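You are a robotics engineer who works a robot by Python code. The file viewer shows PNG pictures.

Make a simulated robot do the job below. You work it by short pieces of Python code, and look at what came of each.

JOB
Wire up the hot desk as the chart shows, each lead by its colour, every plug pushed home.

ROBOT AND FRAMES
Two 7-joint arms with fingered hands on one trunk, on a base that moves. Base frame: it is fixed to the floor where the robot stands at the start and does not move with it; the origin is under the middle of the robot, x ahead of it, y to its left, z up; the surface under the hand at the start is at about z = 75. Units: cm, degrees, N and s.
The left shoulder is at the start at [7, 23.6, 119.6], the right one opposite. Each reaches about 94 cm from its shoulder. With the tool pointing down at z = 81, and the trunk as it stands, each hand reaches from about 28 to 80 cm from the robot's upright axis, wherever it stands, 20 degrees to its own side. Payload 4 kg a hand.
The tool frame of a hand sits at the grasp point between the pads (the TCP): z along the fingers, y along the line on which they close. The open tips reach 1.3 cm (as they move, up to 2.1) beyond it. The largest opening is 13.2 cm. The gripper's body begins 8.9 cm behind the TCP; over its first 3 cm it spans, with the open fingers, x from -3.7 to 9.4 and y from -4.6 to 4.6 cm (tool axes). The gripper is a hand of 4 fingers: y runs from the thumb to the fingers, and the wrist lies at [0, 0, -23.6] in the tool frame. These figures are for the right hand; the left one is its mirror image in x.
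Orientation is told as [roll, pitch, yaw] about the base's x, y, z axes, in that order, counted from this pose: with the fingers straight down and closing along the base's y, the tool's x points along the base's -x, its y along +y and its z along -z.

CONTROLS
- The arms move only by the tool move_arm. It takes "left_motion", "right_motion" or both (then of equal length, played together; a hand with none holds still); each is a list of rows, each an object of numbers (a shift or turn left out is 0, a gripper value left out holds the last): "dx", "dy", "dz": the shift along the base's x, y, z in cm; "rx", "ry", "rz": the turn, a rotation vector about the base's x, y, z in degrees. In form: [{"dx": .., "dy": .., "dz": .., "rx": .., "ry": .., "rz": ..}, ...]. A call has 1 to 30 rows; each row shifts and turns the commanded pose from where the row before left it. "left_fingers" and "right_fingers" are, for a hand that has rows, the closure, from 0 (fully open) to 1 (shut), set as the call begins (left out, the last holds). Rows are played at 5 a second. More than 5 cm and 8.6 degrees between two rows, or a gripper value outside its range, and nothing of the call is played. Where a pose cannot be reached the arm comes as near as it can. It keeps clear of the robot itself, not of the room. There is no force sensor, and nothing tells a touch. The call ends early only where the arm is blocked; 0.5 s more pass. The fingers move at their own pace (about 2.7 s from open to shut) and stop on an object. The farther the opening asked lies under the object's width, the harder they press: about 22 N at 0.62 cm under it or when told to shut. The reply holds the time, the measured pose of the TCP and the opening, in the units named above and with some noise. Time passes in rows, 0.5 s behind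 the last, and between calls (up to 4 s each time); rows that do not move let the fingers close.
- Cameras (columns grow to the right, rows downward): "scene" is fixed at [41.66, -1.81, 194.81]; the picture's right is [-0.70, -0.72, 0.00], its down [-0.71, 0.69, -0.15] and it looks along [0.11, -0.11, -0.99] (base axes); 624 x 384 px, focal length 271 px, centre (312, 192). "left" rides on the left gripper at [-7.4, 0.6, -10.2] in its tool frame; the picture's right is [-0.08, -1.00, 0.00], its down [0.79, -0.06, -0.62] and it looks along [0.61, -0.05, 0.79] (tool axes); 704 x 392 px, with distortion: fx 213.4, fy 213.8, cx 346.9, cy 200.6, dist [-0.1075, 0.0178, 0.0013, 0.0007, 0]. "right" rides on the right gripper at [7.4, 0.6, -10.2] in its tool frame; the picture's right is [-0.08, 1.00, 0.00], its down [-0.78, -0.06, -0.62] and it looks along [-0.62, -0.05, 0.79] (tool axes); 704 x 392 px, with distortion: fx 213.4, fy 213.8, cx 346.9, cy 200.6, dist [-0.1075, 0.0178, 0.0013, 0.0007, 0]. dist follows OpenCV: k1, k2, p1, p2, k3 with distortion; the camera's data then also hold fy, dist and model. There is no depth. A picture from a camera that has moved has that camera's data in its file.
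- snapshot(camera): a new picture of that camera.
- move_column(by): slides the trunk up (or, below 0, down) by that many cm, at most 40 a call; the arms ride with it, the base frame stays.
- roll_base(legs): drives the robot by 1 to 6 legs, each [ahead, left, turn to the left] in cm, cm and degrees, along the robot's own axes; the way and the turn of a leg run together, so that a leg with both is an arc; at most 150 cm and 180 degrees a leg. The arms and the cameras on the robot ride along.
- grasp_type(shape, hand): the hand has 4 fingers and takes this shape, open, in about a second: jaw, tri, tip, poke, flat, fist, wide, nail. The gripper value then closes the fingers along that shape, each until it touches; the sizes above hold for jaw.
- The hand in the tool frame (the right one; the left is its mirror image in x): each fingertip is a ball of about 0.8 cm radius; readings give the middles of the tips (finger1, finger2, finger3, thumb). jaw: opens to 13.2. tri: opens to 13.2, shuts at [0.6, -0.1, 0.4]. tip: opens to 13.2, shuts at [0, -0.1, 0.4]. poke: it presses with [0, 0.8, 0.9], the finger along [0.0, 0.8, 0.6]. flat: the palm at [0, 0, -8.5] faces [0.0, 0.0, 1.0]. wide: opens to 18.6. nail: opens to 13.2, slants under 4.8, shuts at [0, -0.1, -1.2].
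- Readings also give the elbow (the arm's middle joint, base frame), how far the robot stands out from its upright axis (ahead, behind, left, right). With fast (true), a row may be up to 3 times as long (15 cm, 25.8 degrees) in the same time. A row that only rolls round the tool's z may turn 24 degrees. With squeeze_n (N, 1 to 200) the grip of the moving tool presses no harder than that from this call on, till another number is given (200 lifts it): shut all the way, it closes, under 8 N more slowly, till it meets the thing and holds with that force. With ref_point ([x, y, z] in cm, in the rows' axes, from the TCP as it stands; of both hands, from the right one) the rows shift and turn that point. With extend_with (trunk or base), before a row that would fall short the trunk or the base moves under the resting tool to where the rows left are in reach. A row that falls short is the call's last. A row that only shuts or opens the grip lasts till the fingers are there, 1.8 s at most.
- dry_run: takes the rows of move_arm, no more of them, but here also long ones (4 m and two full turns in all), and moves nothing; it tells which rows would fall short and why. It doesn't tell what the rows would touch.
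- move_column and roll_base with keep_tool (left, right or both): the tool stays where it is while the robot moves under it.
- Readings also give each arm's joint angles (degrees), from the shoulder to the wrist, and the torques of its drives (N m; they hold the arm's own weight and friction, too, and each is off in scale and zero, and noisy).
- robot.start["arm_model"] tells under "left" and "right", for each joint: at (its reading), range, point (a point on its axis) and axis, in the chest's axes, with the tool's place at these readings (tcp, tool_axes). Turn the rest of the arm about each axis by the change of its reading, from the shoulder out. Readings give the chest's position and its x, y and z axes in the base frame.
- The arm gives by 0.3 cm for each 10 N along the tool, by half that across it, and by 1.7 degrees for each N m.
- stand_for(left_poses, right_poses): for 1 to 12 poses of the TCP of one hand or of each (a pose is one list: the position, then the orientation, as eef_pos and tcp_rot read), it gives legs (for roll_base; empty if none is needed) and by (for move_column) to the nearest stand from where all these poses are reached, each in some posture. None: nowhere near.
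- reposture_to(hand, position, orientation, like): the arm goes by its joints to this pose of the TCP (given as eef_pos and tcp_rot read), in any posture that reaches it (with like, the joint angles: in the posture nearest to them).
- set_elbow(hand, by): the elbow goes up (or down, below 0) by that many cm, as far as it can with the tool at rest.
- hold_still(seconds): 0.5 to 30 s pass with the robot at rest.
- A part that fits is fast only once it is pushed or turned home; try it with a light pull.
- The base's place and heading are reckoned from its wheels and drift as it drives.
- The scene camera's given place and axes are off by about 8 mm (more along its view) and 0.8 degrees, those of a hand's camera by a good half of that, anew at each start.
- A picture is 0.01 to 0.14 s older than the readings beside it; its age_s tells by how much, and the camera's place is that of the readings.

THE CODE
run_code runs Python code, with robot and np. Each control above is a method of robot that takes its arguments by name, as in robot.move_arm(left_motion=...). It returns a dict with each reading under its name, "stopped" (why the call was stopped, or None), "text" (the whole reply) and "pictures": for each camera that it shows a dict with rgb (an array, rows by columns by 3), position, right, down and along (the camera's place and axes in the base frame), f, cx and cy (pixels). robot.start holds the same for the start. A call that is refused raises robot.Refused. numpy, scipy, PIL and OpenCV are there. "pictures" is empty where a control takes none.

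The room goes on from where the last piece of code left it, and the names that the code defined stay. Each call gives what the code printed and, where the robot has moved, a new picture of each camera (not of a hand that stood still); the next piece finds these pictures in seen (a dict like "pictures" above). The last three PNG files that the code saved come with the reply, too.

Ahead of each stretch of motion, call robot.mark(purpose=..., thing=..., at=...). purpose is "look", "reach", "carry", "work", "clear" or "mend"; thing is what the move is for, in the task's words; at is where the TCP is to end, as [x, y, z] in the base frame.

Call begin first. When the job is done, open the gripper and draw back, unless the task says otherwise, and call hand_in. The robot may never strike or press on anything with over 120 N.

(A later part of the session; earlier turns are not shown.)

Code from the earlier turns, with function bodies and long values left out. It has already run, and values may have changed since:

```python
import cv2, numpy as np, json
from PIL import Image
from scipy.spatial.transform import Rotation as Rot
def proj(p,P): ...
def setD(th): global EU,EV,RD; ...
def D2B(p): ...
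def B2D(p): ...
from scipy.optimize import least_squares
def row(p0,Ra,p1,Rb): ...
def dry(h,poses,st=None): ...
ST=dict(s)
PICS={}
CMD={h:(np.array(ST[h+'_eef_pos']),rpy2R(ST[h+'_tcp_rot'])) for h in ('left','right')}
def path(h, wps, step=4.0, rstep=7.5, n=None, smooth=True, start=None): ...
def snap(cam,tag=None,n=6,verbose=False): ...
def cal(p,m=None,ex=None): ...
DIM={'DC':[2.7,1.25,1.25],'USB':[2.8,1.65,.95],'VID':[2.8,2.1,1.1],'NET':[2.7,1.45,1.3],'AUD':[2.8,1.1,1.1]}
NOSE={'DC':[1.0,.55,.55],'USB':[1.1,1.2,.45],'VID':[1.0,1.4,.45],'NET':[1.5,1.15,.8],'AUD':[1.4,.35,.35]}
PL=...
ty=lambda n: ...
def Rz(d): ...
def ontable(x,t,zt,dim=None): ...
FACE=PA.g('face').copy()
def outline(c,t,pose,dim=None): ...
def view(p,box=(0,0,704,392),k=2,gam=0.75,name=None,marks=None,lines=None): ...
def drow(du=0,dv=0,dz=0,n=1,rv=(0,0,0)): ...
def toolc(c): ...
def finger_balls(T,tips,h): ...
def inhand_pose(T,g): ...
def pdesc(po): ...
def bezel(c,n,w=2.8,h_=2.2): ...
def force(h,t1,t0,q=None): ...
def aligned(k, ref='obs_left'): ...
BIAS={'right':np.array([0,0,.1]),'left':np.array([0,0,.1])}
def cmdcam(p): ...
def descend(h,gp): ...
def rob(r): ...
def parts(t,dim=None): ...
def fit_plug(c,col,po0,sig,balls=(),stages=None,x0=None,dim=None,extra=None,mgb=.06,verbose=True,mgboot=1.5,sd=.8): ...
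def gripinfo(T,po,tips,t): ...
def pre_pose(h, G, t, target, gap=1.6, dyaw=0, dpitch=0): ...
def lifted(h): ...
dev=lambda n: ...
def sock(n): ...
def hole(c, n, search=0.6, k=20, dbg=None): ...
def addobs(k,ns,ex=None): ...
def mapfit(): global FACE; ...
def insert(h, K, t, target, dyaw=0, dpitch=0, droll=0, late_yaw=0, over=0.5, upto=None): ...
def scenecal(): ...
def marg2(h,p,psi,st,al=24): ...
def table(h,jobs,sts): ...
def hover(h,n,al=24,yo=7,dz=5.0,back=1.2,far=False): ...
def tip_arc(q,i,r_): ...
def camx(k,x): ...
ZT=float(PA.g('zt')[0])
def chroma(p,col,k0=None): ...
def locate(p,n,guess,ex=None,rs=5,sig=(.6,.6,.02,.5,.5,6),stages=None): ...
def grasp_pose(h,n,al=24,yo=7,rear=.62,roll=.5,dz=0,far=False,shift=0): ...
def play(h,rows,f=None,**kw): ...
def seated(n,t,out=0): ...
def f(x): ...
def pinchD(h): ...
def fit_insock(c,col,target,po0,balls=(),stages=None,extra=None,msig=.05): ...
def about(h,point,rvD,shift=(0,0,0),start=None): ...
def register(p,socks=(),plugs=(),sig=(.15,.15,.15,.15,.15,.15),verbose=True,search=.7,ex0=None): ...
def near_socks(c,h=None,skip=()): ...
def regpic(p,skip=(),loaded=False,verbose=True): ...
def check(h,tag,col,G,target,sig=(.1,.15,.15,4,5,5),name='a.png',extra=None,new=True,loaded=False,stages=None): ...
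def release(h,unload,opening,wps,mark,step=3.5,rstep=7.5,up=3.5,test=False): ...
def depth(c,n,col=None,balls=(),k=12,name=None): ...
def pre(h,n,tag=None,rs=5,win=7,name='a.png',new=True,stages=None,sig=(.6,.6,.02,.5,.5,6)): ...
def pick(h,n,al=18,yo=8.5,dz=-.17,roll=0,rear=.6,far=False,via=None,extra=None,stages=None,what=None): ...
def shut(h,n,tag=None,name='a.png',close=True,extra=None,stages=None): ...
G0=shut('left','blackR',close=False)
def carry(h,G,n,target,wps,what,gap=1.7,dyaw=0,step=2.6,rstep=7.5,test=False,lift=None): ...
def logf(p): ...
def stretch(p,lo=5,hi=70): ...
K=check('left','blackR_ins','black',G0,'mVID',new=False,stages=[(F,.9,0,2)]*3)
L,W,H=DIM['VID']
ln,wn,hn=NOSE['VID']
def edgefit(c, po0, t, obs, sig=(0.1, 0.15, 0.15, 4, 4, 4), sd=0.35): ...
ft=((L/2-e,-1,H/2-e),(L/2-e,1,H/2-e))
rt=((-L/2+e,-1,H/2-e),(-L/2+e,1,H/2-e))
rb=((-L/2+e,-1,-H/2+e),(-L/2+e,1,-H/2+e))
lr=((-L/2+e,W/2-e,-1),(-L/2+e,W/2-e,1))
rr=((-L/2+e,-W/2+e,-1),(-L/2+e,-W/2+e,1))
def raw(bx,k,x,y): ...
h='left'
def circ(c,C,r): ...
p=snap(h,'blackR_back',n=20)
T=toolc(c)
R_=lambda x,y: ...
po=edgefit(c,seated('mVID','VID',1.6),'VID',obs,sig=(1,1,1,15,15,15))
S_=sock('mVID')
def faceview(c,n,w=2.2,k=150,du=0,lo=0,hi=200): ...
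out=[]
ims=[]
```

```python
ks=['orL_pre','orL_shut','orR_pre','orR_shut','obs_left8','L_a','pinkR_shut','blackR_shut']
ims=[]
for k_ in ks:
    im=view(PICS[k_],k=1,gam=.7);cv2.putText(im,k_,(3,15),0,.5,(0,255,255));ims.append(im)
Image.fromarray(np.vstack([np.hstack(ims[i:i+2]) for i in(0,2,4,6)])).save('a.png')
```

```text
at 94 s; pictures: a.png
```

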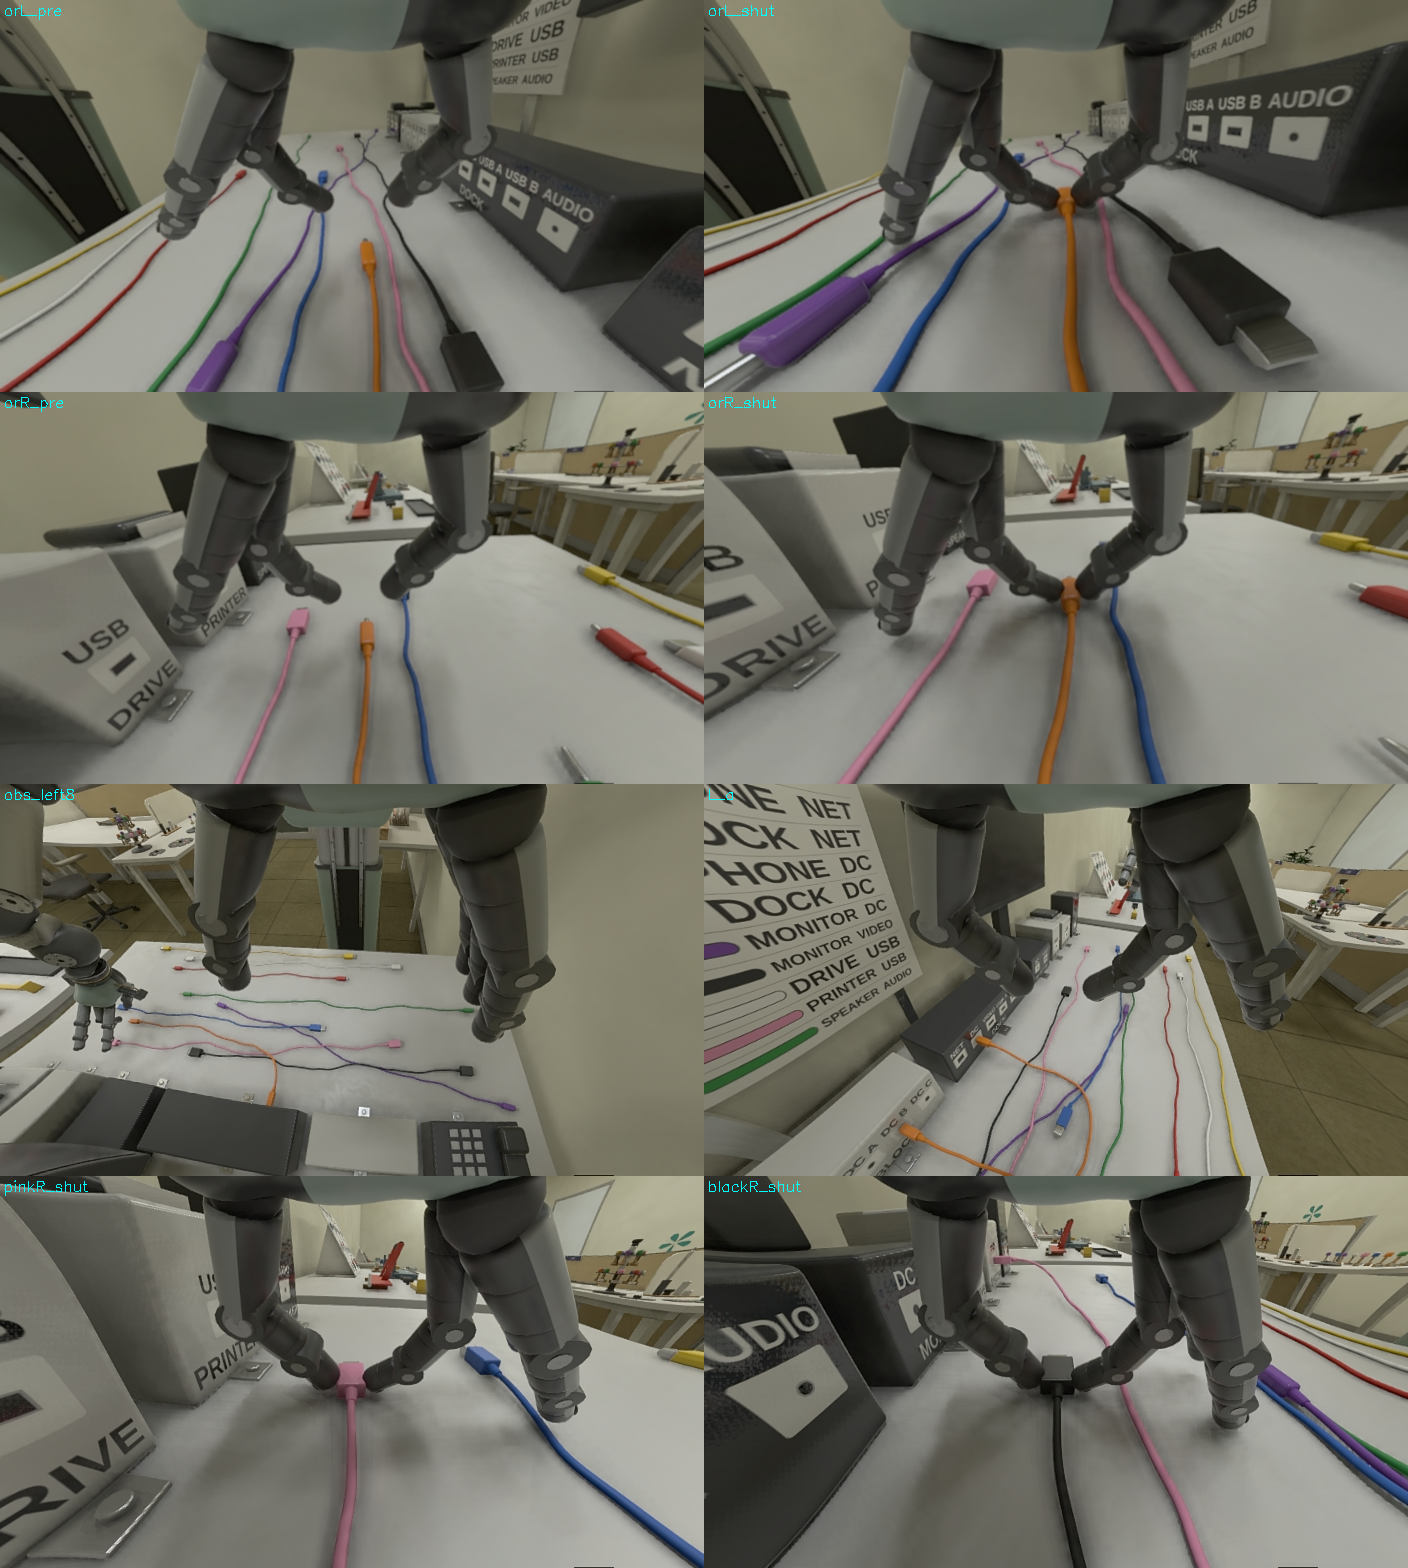

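```python
view(PICS['orL_shut'],(80,10,250,155),8,gam=.7,name='a.png');view(PICS['orL_low'],(80,0,250,145),8,gam=.7,name='b.png');
```

```text
at 94 s; pictures: a.png, b.png
```

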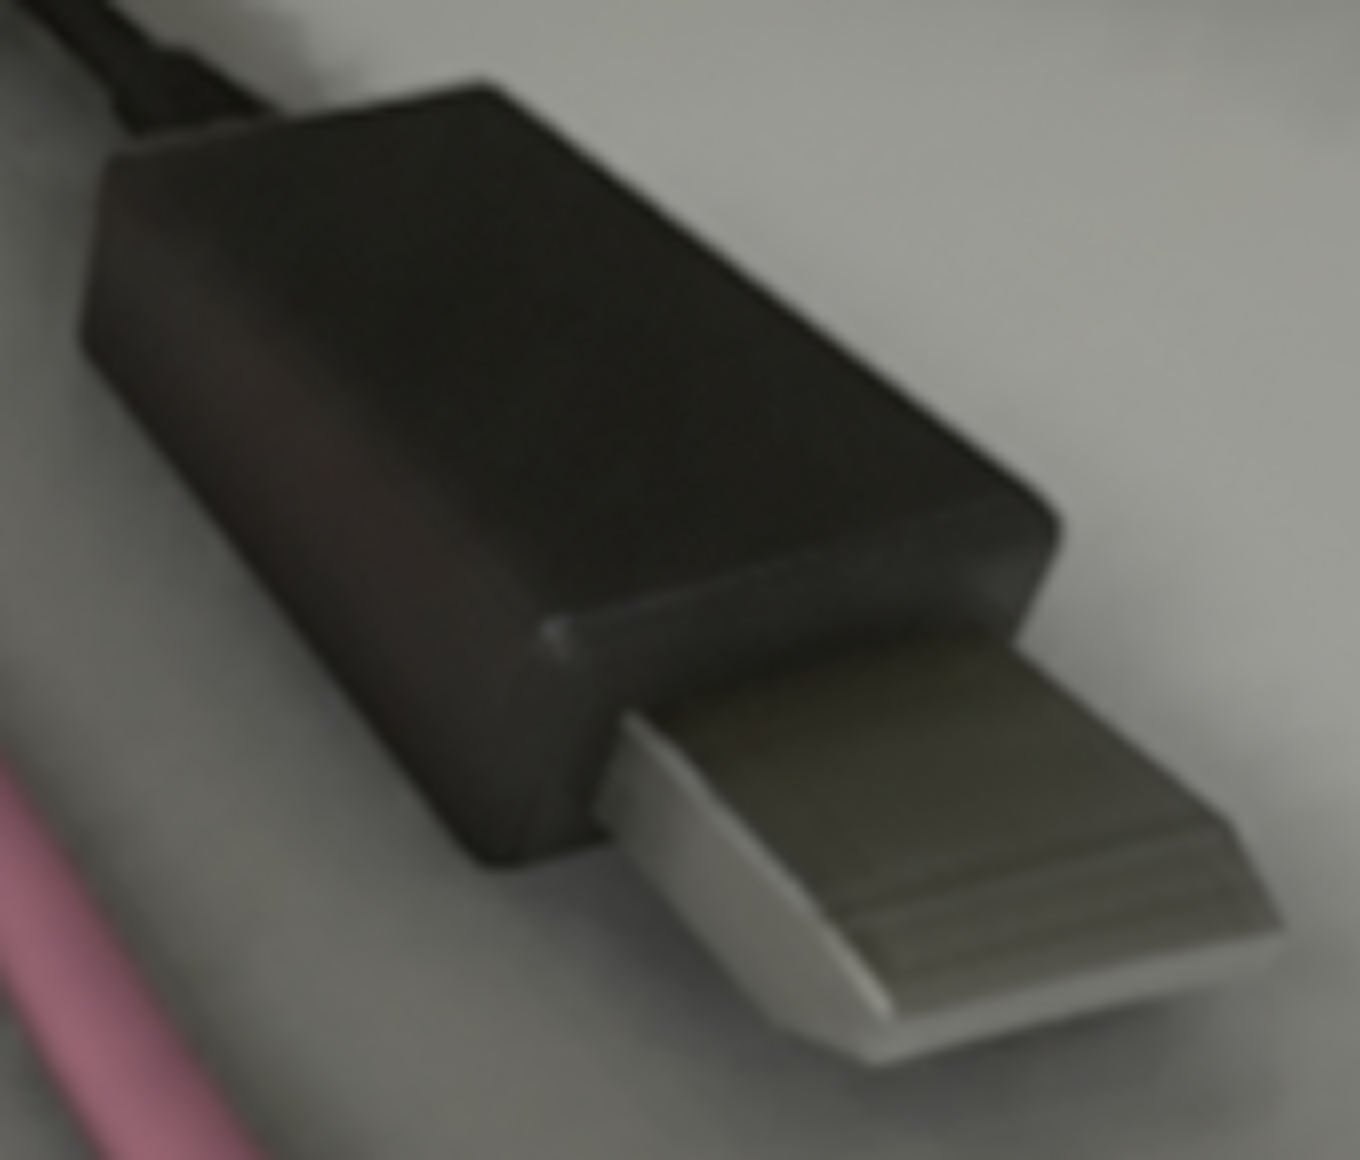

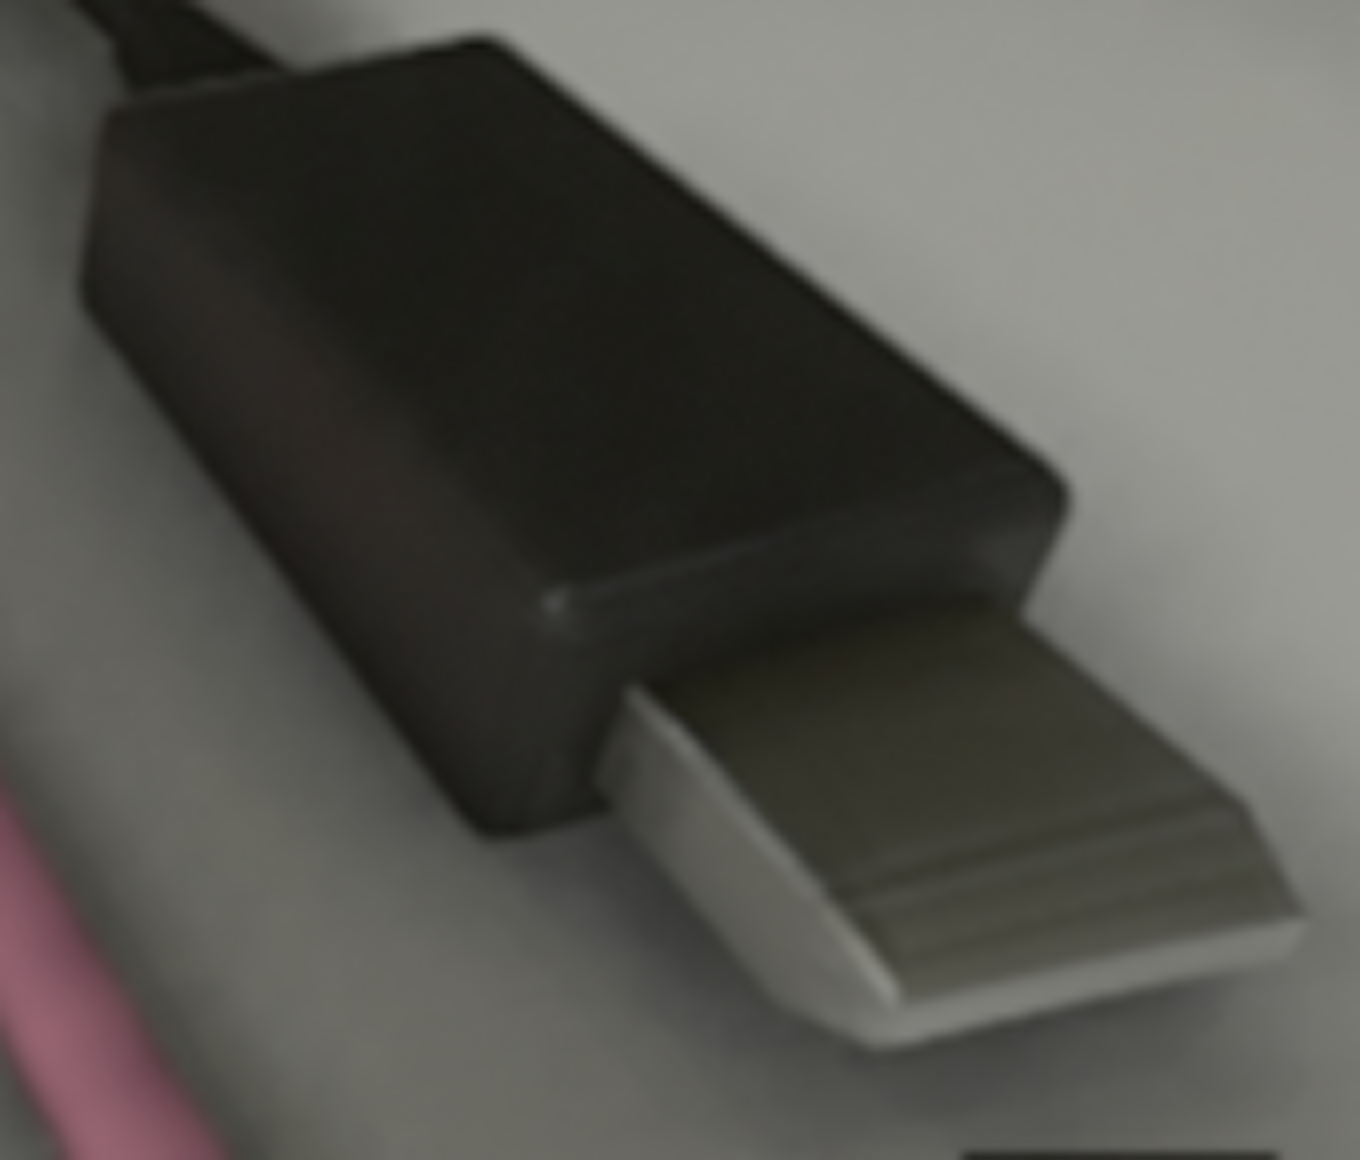

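```python
po=(po[0],po[1]);G1=(T[1].T@(po[0]-T[0]),T[1].T@po[1]);off=CMD[h][0]-T[0]
def handfor(G,t,target,d,e=0,dz=0,yaw=0,pitch=0,roll=0,off=None):
    # hand pose with the tip's middle at depth d, e to the left of and dz above the socket's axis
    Rp=RD@Rz(FACE[1]+yaw)@Rot.from_euler('YX',[pitch,roll],degrees=True).as_matrix();tip=D2B(sock(target))+RD@Rz(FACE[1])@[d,e,dz]
    Pp=tip-Rp[:,0]*(DIM[t][0]/2+NOSE[t][0]);R=Rp@G[1].T;return Pp-R@G[0]+(off if off is not None else -BIAS[h]),R
a=handfor(G1,'VID','mVID',-.9,e=-.12,yaw=-8,off=off);b=handfor(G1,'VID','mVID',.7,yaw=-8,off=off)
print(dry(h,[a,b],ST)['text'])
for i in(0,2):print(B2D(b[0]-off+b[1]@p['tips'][i]).round(2))
print(B2D(a[0]-CMD[h][0]).round(2),np.degrees(Rot.from_matrix(a[1]@CMD[h][1].T).magnitude()))
```

```text
every row is in reach
left fingertips at the last pose, as now bent (base frame): [[58.1, -50.7, 78.8], [63.0, -46.0, 79.4], [61.7, -52.5, 81.1], [64.2, -43.6, 79.3]]
[ 71.09 -30.04  78.84]
[ 75.13 -30.61  81.21]
[-0.36  0.15 -0.37] 12.40497251607243
at 94 s; pictures: scene
```

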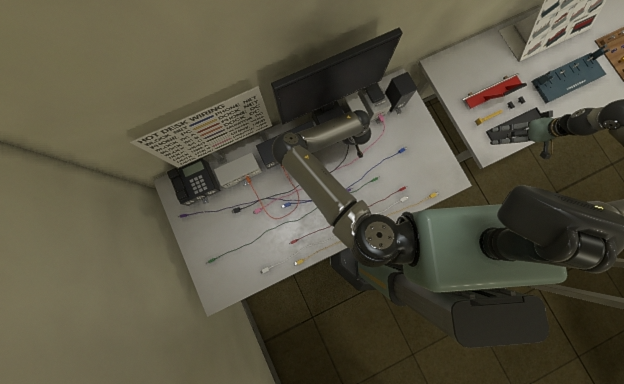

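```python
robot.mark(purpose='mend',thing='black lead, line the plug up with MONITOR VIDEO again',at=a[0].tolist())
play(h,path(h,[a],rstep=5));print(ST[h+'_fingertips'])
p=snap(h,'blackR_re',n=20);c=regpic(p);T=toolc(c);print('lag',B2D(T[0]-p['tcp']-BIAS[h]).round(2))
po=inhand_pose(T,G1);print(pdesc(po),'tip',(B2D(po[0]+po[1][:,0]*(L/2+ln))-S_).round(2))
ps=stretch(p,3,80);bx=(315,160,385,240)
Image.fromarray(np.hstack([view(ps,bx,11,gam=.8),view(ps,bx,11,gam=.8,lines=outline(c,'VID',po)+[bezel(c,'mVID'),bezel(c,'mVID',1.57,.61)])])).save('a.png')
```

```text
left err [-0.15  0.28  0.17] [ 0.44 -0.16  0.39] w 1.42
[[-2.34, 7.69, 0.33], [-0.02, 1.16, 0.42], [2.33, 7.72, 0.42], [-0.02, -1.44, 0.33]]
ex D [-0.21  0.22 -0.01] [0.05 0.02 0.01] dUA(0.97)[-0.   0.1] dUB(0.97)[-0.  -0.1] dAUD(0.98)[ 0.1 -0. ] mDC(0.40)[-1.4  2. ] mVID(0.75)[ 0.2 -0.1] drv(0.75)[-0.   0.1] spk(0.98)[-0. -0.]
lag [-0.21  0.23 -0.02]
(array([ 72.63, -22.93,  79.3 ]), 'yaw -7.9 down -0.2 roll 0.4') tip [-0.98 -0.05  0.02]
at 95 s; pictures: scene, left, a.png
```

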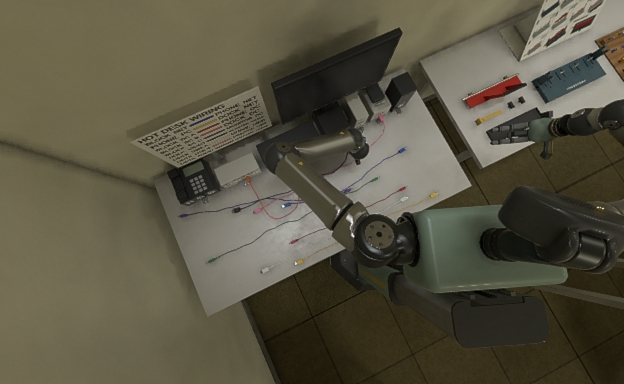

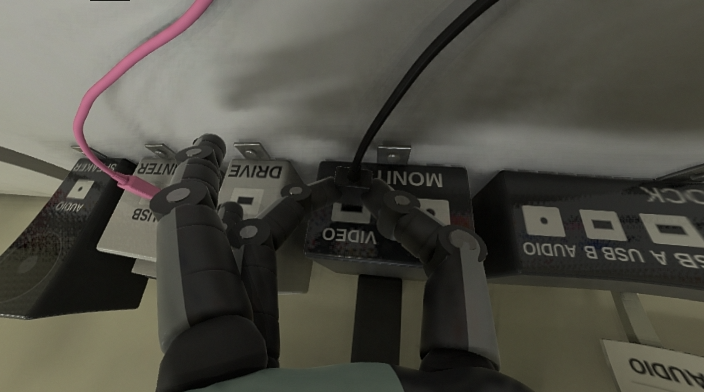

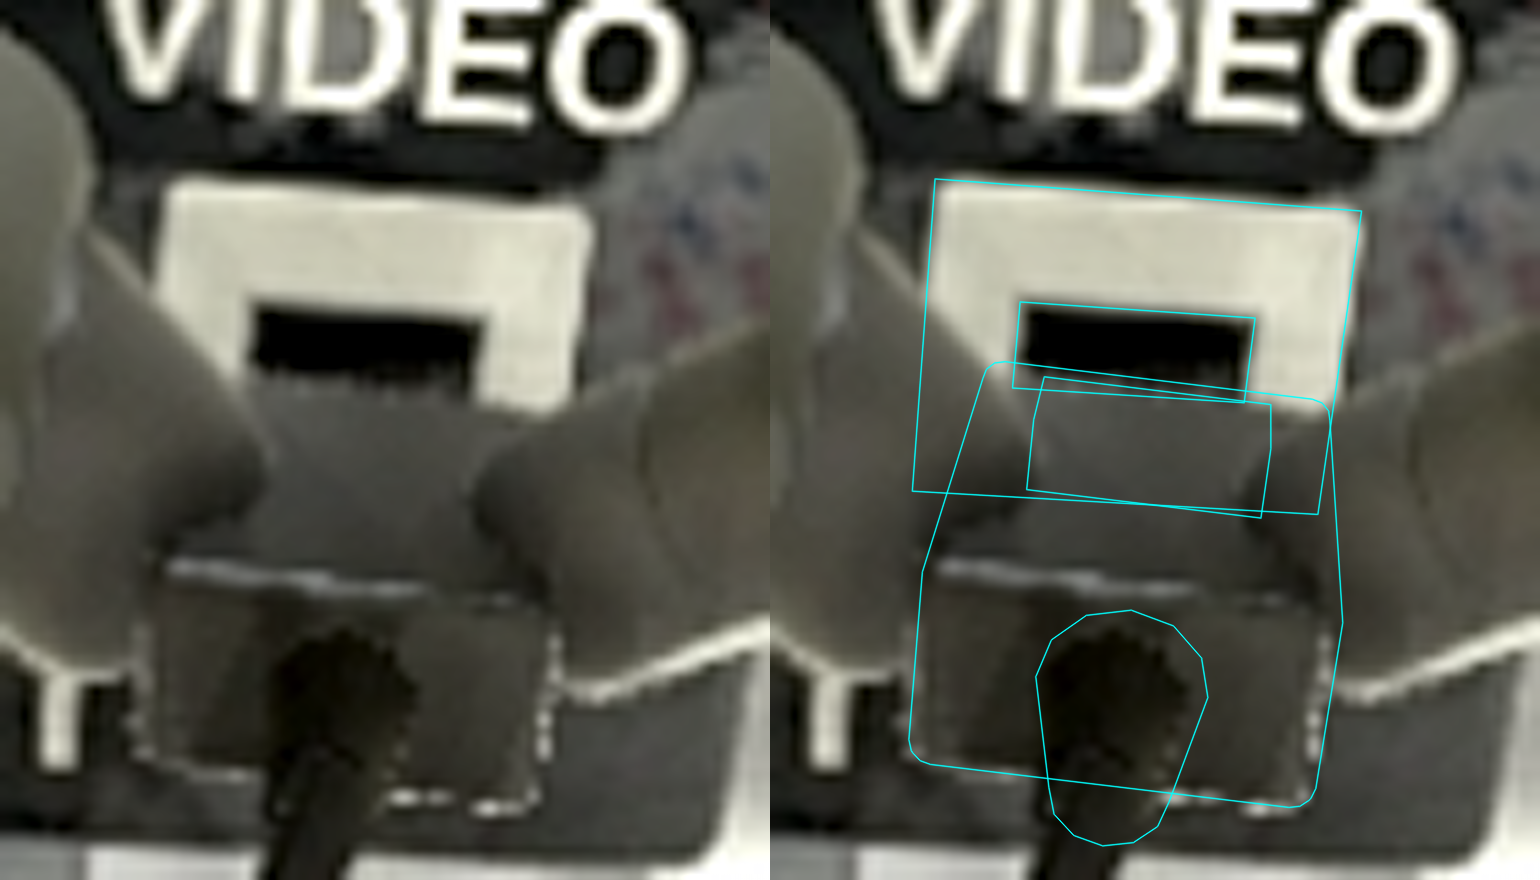

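```python
R_=lambda x,y:raw(bx,11,x,y)
obs=[(R_(300,381),*ft),(R_(500,406),*ft),(R_(200,568),*rt),(R_(400,590),*rt),(R_(500,602),*rt),(R_(200,770),*rb),(R_(420,795),*rb),(R_(500,806),*rb),(R_(142,650),*lr),(R_(136,730),*lr),(R_(553,650),*rr),(R_(540,760),*rr)]
po=edgefit(c,po,'VID',obs,sig=(.1,.1,.1,2,2,1.5));print(pdesc(po),'tip',(B2D(po[0]+po[1][:,0]*(L/2+ln))-S_).round(2))
G1=(T[1].T@(po[0]-T[0]),T[1].T@po[1]);off=CMD[h][0]-T[0]
yw=float(pdesc(po)[1].split()[1])-FACE[1]
P_=[CMD[h]]+[handfor(G1,'VID','mVID',d,e=e,yaw=yw,off=off) for d,e in[(-.5,-.14),(-.1,-.14),(.15,-.14),(.25,-.05),(.28,.05),(.3,.14),(.45,.08),(.62,-.02)]]
t0=ST[h+'_joint torques']
robot.mark(purpose='work',thing='black lead, plug into MONITOR VIDEO',at=P_[-1][0].tolist())
play(h,[row(*a,*b) for a,b in zip(P_[:-1],P_[1:])]);print('force',force(h,ST[h+'_joint torques'],t0),ST[h+'_fingertips'])
p=snap(h,'blackR_half',n=20);c=regpic(p,['mVID'],True);T=toolc(c);print('lag',B2D(T[0]-p['tcp']+off).round(2))
po=inhand_pose(T,G1);print(pdesc(po),'tip',(B2D(po[0]+po[1][:,0]*(L/2+ln))-S_).round(2))
ps=stretch(p,3,80)
Image.fromarray(np.hstack([view(ps,bx,11,gam=.8),view(ps,bx,11,gam=.8,lines=outline(c,'VID',po)+[bezel(c,'mVID'),bezel(c,'mVID',1.57,.61)])])).save('a.png')
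```

```text
[-0.03  0.03 -0.02 -0.38  0.67 -0.21] [ 0.04 -0.1  -0.09  0.03 -0.    0.06  0.11 -0.05 -0.08 -0.09 -0.09  0.24]
(array([ 72.6 , -22.89,  79.28]), 'yaw -8.1 down 0.5 roll 0.0') tip [-1.01 -0.02 -0.03]
left err [-0.61  0.09  0.18] [ 0.37  0.23 -0.19] w 1.5
force (array([17. , -1.4, -7.5]), array([-0.39, -2.29, -0.04, -0.06, -0.12, -0.1 ,  0.1 ])) [[-2.34, 7.72, 0.31], [-0.02, 1.16, 0.42], [2.33, 7.72, 0.42], [0.02, -1.37, 0.23]]
ex D [-0.88  0.12  0.02] [-0.04  0.   -0.06] dUB(0.97)[-0.1 -0. ] dAUD(0.97)[ 0.1 -0. ] mDC(0.96)[-0.  0.] drv(0.91)[0.2 0.3] spk(0.98)[-0. -0.]
lag [-0.67 -0.12  0.04]
(array([ 73.55, -23.01,  79.33]), 'yaw -8.5 down 0.3 roll 0.2') tip [-0.05 -0.15  0.03]
at 97 s; pictures: scene, left, a.png
```

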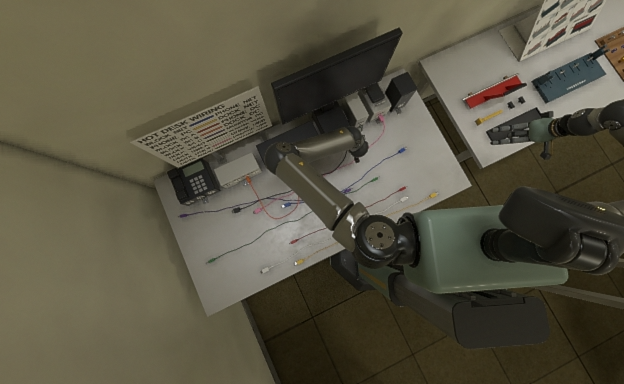

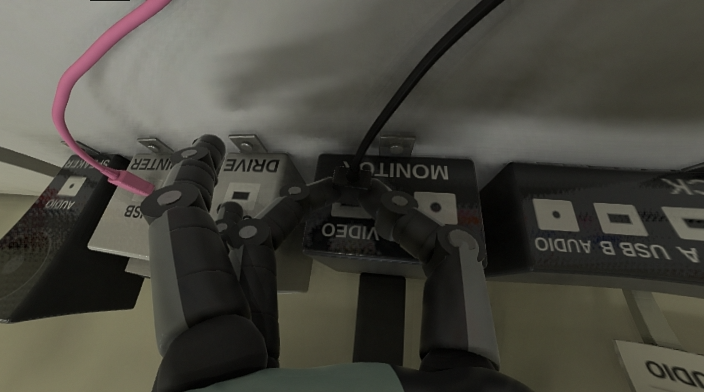

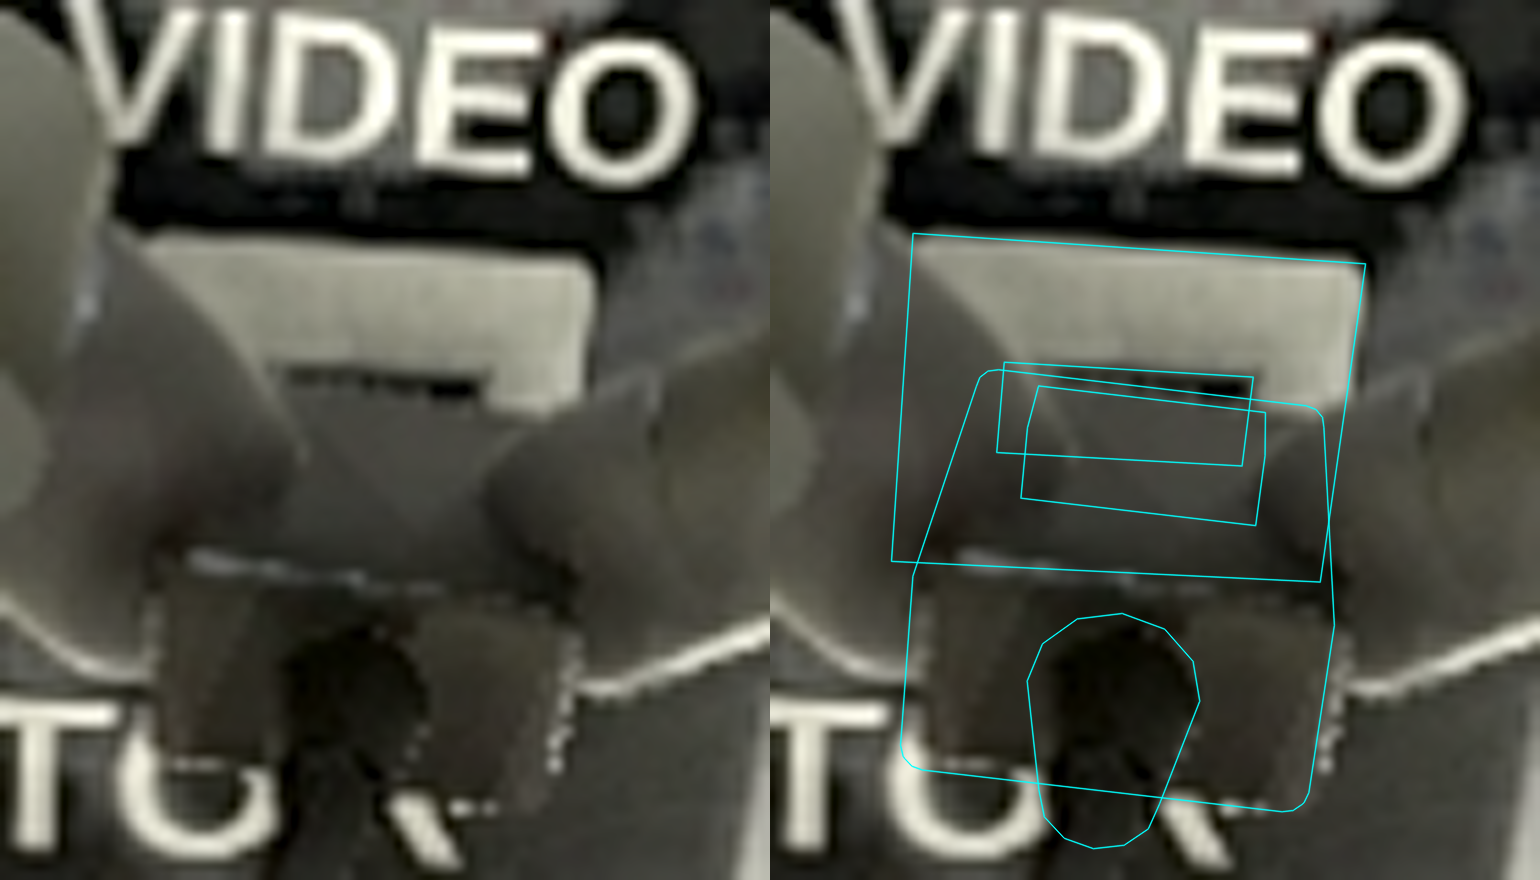

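```python
obs=[(R_(330,385),*ft),(R_(530,414),*ft),(R_(215,562),*rt),(R_(355,579),*rt),(R_(430,588),*rt),(R_(200,764),*rb),(R_(470,806),*rb),(R_(158,600),*lr),(R_(148,660),*lr),(R_(571,660),*rr),(R_(555,750),*rr)]
po2=edgefit(c,po,'VID',obs,sig=(.15,.15,.1,3,3,3));print(pdesc(po2),'tip',(B2D(po2[0]+po2[1][:,0]*(L/2+ln))-S_).round(2))
gripinfo(T,po2,[p['tips'][i] for i in range(4)],'VID');print([B2D(T[0]+T[1]@x).round(2) for x in p['tips']])
# nose dimensions from the close picture
q=PICS['orL_shut'];cq=regpic(q,verbose=False);bq=(80,10,250,155)
pts={'tipL_top':(890,1015),'tipR_top':(1283,925),'tipL_bot':(872,1062),'tipR_bot':(1268,965),'tapL_top':(828,912),'tapR_top':(1226,815),'tapL_bot':(778,1020),'rootL_top':(628,712),'rootL_bot':(596,815),'bodyFL_top':(556,635),'bodyFR_top':(1062,515),'bodyFL_bot':(490,868),'bodyRL_top':(112,155),'bodyRR_top':(488,78),'bodyRL_bot':(80,340)}
def model(y):
    u_,v_,ps_,L_,W_,H_,ln_,wn_,hn_,tl,wt,ht,dz,nz=y;P0=D2B((u_,v_,ZT+H_/2));R0=RD@Rz(ps_);s=-1;e=.035
    X={'tipL_top':(L_/2+ln_,s*wt/2,ht/2+nz),'tipR_top':(L_/2+ln_,-s*wt/2,ht/2+nz),'tipL_bot':(L_/2+ln_,s*wt/2,-ht/2+nz),'tipR_bot':(L_/2+ln_,-s*wt/2,-ht/2+nz),'tapL_top':(L_/2+ln_-tl,s*wn_/2,hn_/2+nz),'tapR_top':(L_/2+ln_-tl,-s*wn_/2,hn_/2+nz),'tapL_bot':(L_/2+ln_-tl,s*wn_/2,-hn_/2+nz),'rootL_top':(L_/2,s*wn_/2,hn_/2+nz),'rootL_bot':(L_/2,s*wn_/2,-hn_/2+nz),
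       'bodyFL_top':(L_/2-e,s*(W_/2-e),H_/2-e),'bodyFR_top':(L_/2-e,-s*(W_/2-e),H_/2-e),'bodyFL_bot':(L_/2-e,s*(W_/2-e),-H_/2+e),'bodyRL_top':(-L_/2+e,s*(W_/2-e),H_/2-e),'bodyRR_top':(-L_/2+e,-s*(W_/2-e),H_/2-e),'bodyRL_bot':(-L_/2+e,s*(W_/2-e),-H_/2+e)}
    return np.concatenate([proj(cq,P0+R0@np.array(X[k])+[0,0,dz])-raw(bq,8,*pts[k]) for k in pts])
y0=np.array([66.8,-14.9,-89,2.67,2.03,1.17,1,1.4,.45,.3,1.35,.15,0,0])
r=least_squares(lambda y:np.r_[model(y)/.6,y[12]/.03],y0);print(dict(zip('u v psi L W H ln wn hn tl wt ht dz nz'.split(),r.x.round(3))),(r.fun*.6).round(1))
```

```text
[-0.13 -0.07  0.06  1.38  1.12 -0.37] [ 0.01 -0.04 -0.23  0.02  0.16  0.24 -0.12 -0.01 -0.34  0.18  0.19]
(array([ 73.41, -23.06,  79.39]), 'yaw -8.8 down 1.4 roll 1.6') tip [-0.2  -0.22  0.04]
tips in plug frame (from front) [array([-3.21, -7.69, -0.31]), array([-0.98, -1.12,  0.15]), array([ 0.83, -7.58,  2.04]), array([-0.96,  1.42,  0.07])]
[array([ 70.37, -30.36,  78.91]), array([ 73.6 , -24.23,  79.5 ]), array([ 74.42, -30.94,  81.16]), array([ 74.  , -21.72,  79.49])]
{'u': np.float64(66.78), 'v': np.float64(-14.959), 'psi': np.float64(-89.148), 'L': np.float64(2.732), 'W': np.float64(2.032), 'H': np.float64(1.143), 'ln': np.float64(0.914), 'wn': np.float64(1.362), 'hn': np.float64(0.495), 'tl': np.float64(0.201), 'wt': np.float64(1.287), 'ht': np.float64(0.183), 'dz': np.float64(0.001), 'nz': np.float64(-0.034)} [ 0.  -0.7 -0.4 -0.1  0.3  0.2  0.8 -0.2  0.1 -0.5  0.2  0.2  0.1 -0.2
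 -0.3  0.9  0.6  1.1 -1.3 -1.4 -0.5  0.6  0.2  0.2  0.4  0.4 -0.2 -0.1
 -0.3 -0.1  0. ]
at 97 s; pictures: none, as the robot has not moved
```

```python
cmd0=CMD[h]
def rel(h,steps):
    # steps: absolute offsets (du,dv,dz) from the present command
    out=[];a=np.zeros(3)
    for s_ in steps: s_=np.array(s_,float);out+=drow(*(s_-a));a=s_
    return out
robot.mark(purpose='work',thing='black lead, plug into MONITOR VIDEO',at=(CMD[h][0]+D2B((-.4,.4,0))).tolist())
play(h,rel(h,[(-.5,0,0),(-.52,.1,0),(-.52,.2,0),(-.5,.3,0),(-.4,.38,0)]));print('force',force(h,ST[h+'_joint torques'],t0),ST[h+'_fingertips'])
def look(tag,G,target='mVID',t='VID',lo=3,hi=80,name='a.png',bx=(315,160,385,240),k=11):
    global p,c,T,po
    p=snap(h,tag,n=16);c=regpic(p,[target],True);T=toolc(c);print('lag',B2D(T[0]-p['tcp']+off).round(2))
    po=inhand_pose(T,G);print(pdesc(po),'tip',(B2D(po[0]+po[1][:,0]*(DIM[t][0]/2+NOSE[t][0]))-sock(target)).round(2))
    ps=stretch(p,lo,hi)
    Image.fromarray(np.hstack([view(ps,bx,k,gam=.8),view(ps,bx,k,gam=.8,lines=outline(c,t,po)+[bezel(c,target),bezel(c,target,1.57,.61)])])).save(name)
G2=(T[1].T@(po2[0]-T[0]),T[1].T@po2[1]);look('blackR_half2',G2)
```

```text
left err [-0.23 -0.03  0.05] [ 0.23 -0.16 -0.04] w 1.49
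force (array([ 7.1, -0.4, -5.2]), array([-0.17, -0.95,  0.12, -0.09, -0.07, -0.03,  0.05])) [[-2.34, 7.72, 0.31], [-0.02, 1.16, 0.42], [2.33, 7.72, 0.42], [0.02, -1.37, 0.23]]
ex D [-0.45  0.03 -0.02] [-0.06  0.01 -0.07] dUB(0.97)[-0.1 -0. ] dAUD(0.97)[ 0.1 -0. ] mDC(0.90)[-0.2  0.3] drv(0.93)[0.3 0.2] spk(0.97)[-0.  0.]
lag [-0.25 -0.22 -0.  ]
(array([ 73.44, -22.78,  79.35]), 'yaw -8.5 down 1.0 roll 1.6') tip [-0.17  0.07  0.02]
at 98 s; pictures: scene, a.png
```

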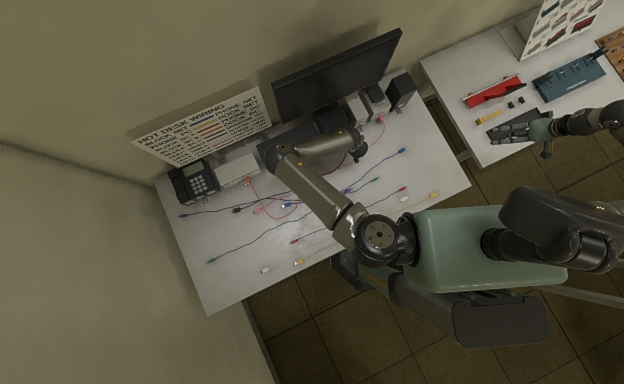

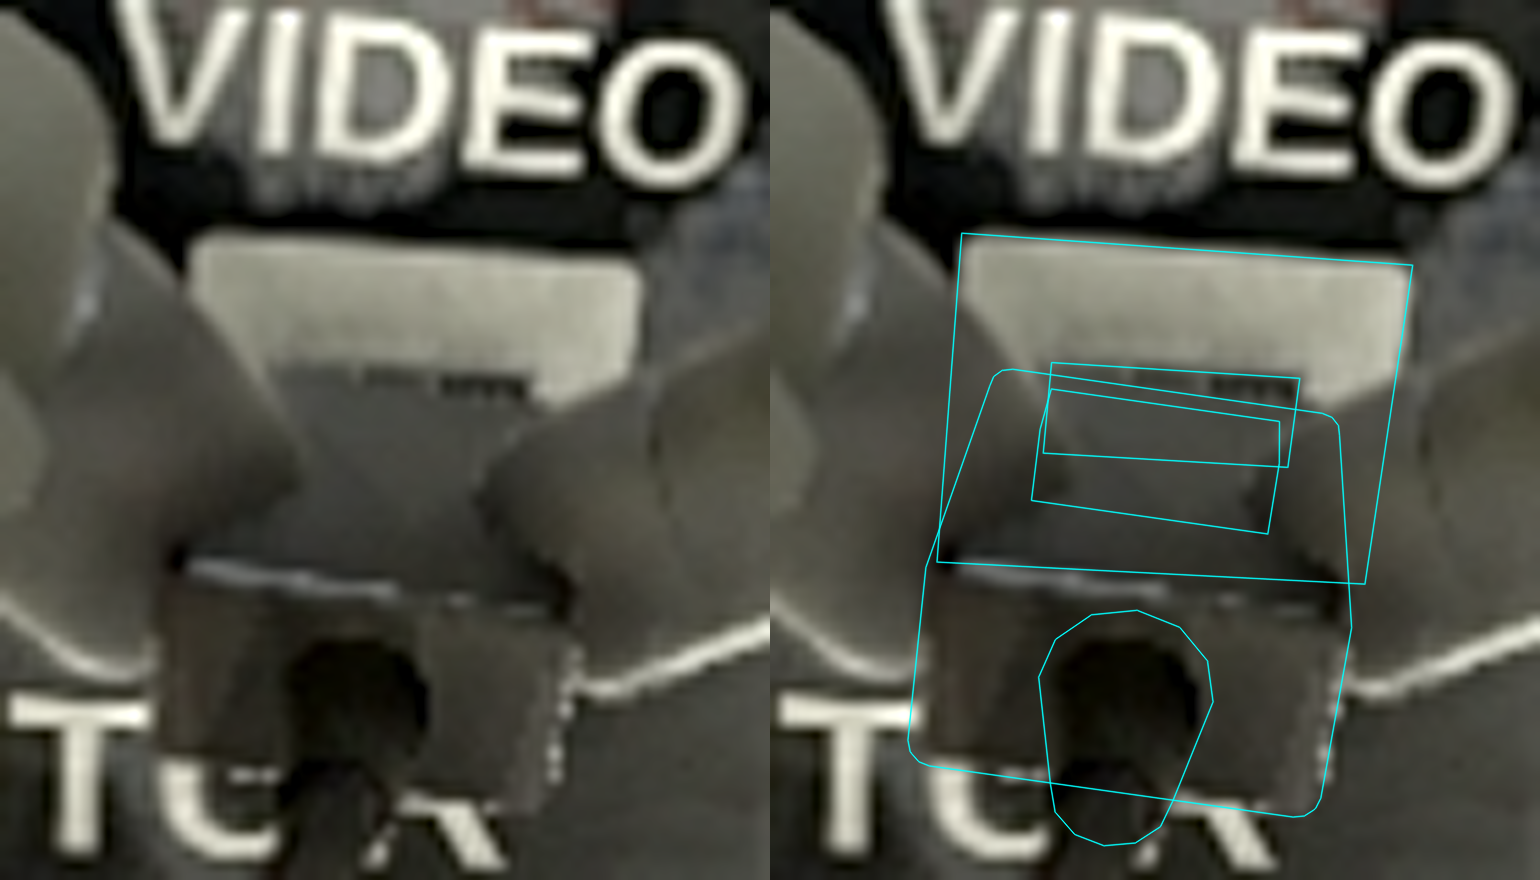

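```python
p=snap(h,'blackR_half2b',n=40);c=regpic(p,['mVID'],True);T=toolc(c)
def ring(c,po,x,r): 
    t=np.linspace(0,2*np.pi,40);return proj(c,po[0]+np.c_[np.full(40,x),r*np.cos(t),r*np.sin(t)]@po[1].T)
ims=[]
pi_=(K['T'][0]+K['T'][1]@G0[0],K['T'][1]@G0[1])
for q,cq,po_ in[(PICS['blackR_ins'],K['c'],pi_),(p,c,inhand_pose(T,G2))]:
    b_=(325,152,375,202);qs=stretch(q,2,38)
    ims.append(np.hstack([view(qs,b_,14,gam=1),view(qs,b_,14,gam=1,lines=[ring(cq,po_,-L/2,.42),ring(cq,po_,-L/2-1,.27)])]))
Image.fromarray(np.vstack(ims)).save('a.png')
```

```text
ex D [-0.45  0.03 -0.02] [-0.06  0.01 -0.07] dUB(0.97)[-0.1 -0. ] dAUD(0.97)[ 0.1 -0. ] mDC(0.90)[-0.2  0.3] drv(0.93)[0.3 0.2] spk(0.97)[-0.  0.]
at 98 s; pictures: a.png
```

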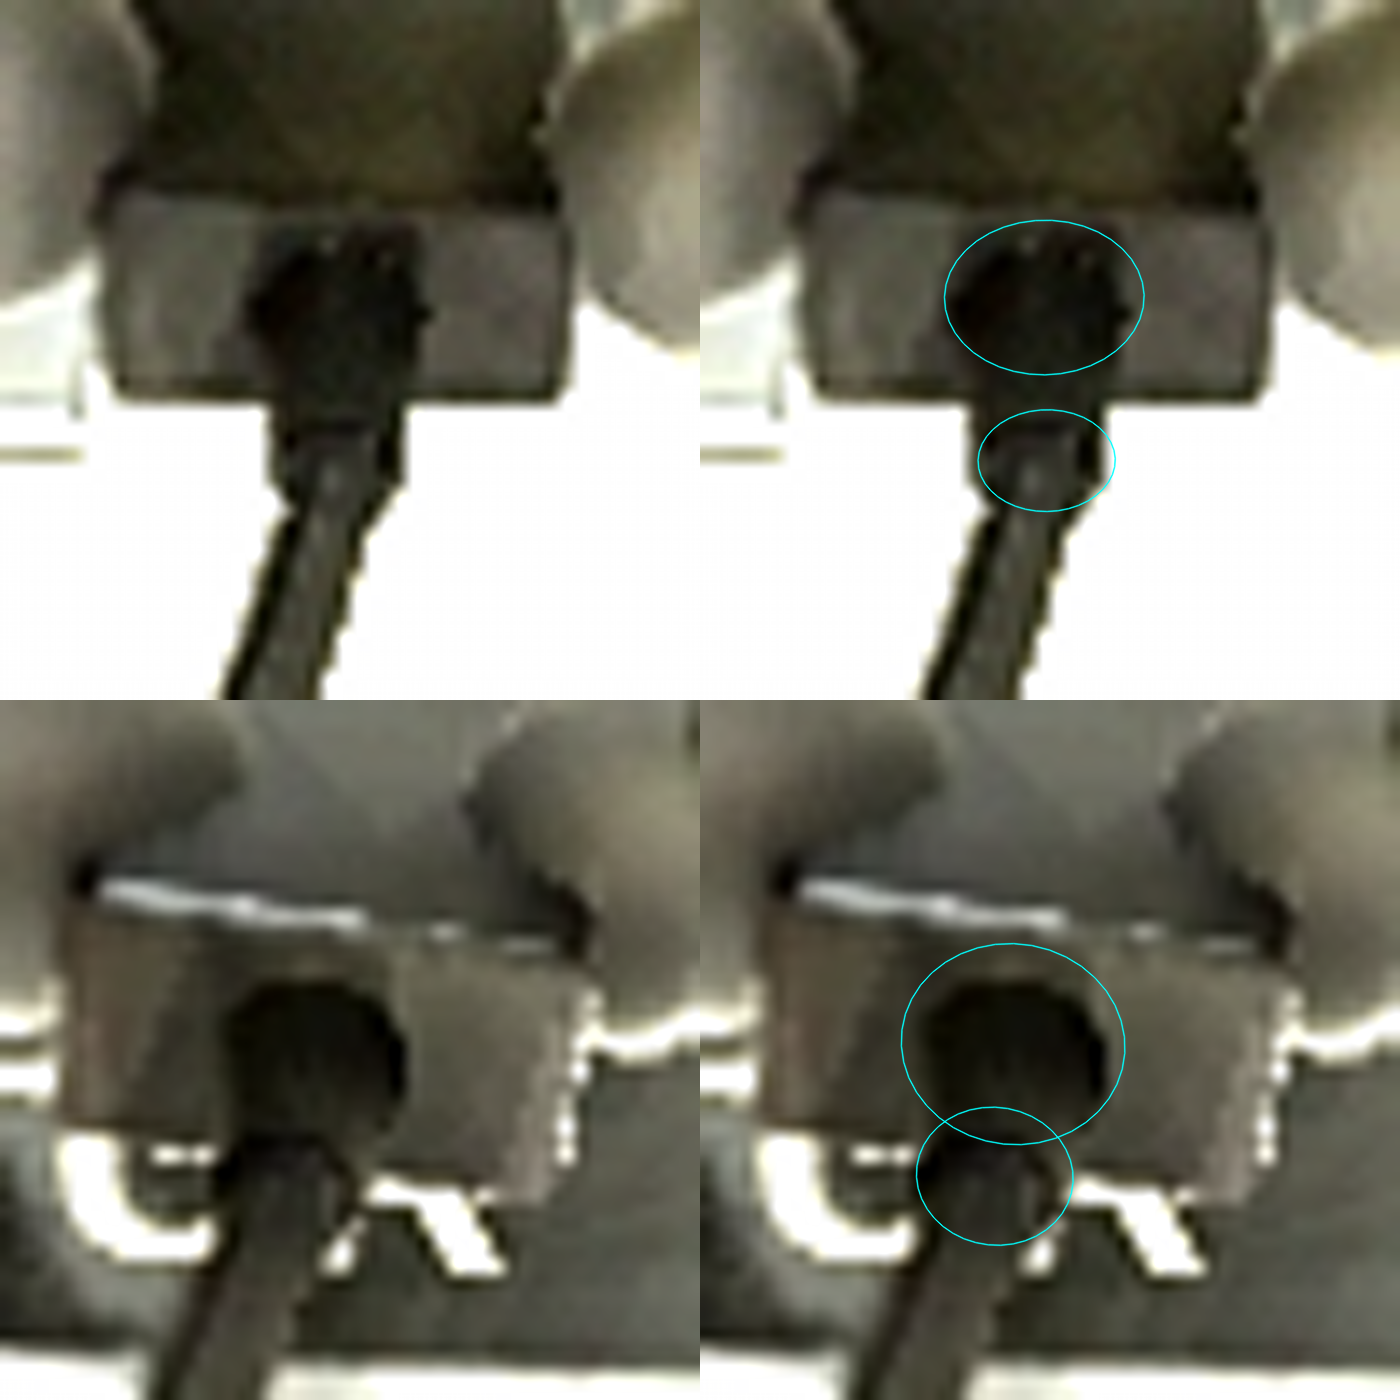

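```python
robot.mark(purpose='work',thing='black lead, plug into MONITOR VIDEO',at=(CMD[h][0]+D2B((.3,-.2,.3))).tolist())
play(h,rel(h,[(-.1,-.05,.1),(-.1,-.1,.2),(-.05,-.14,.3),(.12,-.18,.3),(.3,-.2,.28)]));print('force',force(h,ST[h+'_joint torques'],t0),ST[h+'_fingertips'])
look('blackR_half3',G2)
```

```text
left err [-0.5   0.19  0.05] [ 0.34  0.03 -0.09] w 1.49
force (array([10.2, -1.5, -3.6]), array([ 0.22, -1.05, -0.14, -0.06, -0.06, -0.03, -0.02])) [[-2.34, 7.72, 0.31], [-0.02, 1.16, 0.42], [2.33, 7.72, 0.42], [0.02, -1.37, 0.23]]
ex D [-0.61  0.21 -0.06] [-0.09  0.01 -0.08] dUB(0.97)[-0.  -0.1] dAUD(0.97)[ 0.1 -0. ] mDC(0.96)[-0.1  0.1] drv(0.97)[ 0.1 -0. ] spk(0.98)[-0.1  0. ]
lag [-0.4  -0.04 -0.04]
(array([ 73.58, -22.8 ,  79.59]), 'yaw -8.5 down 1.3 roll 1.7') tip [-0.03  0.05  0.25]
at 100 s; pictures: scene, a.png
```

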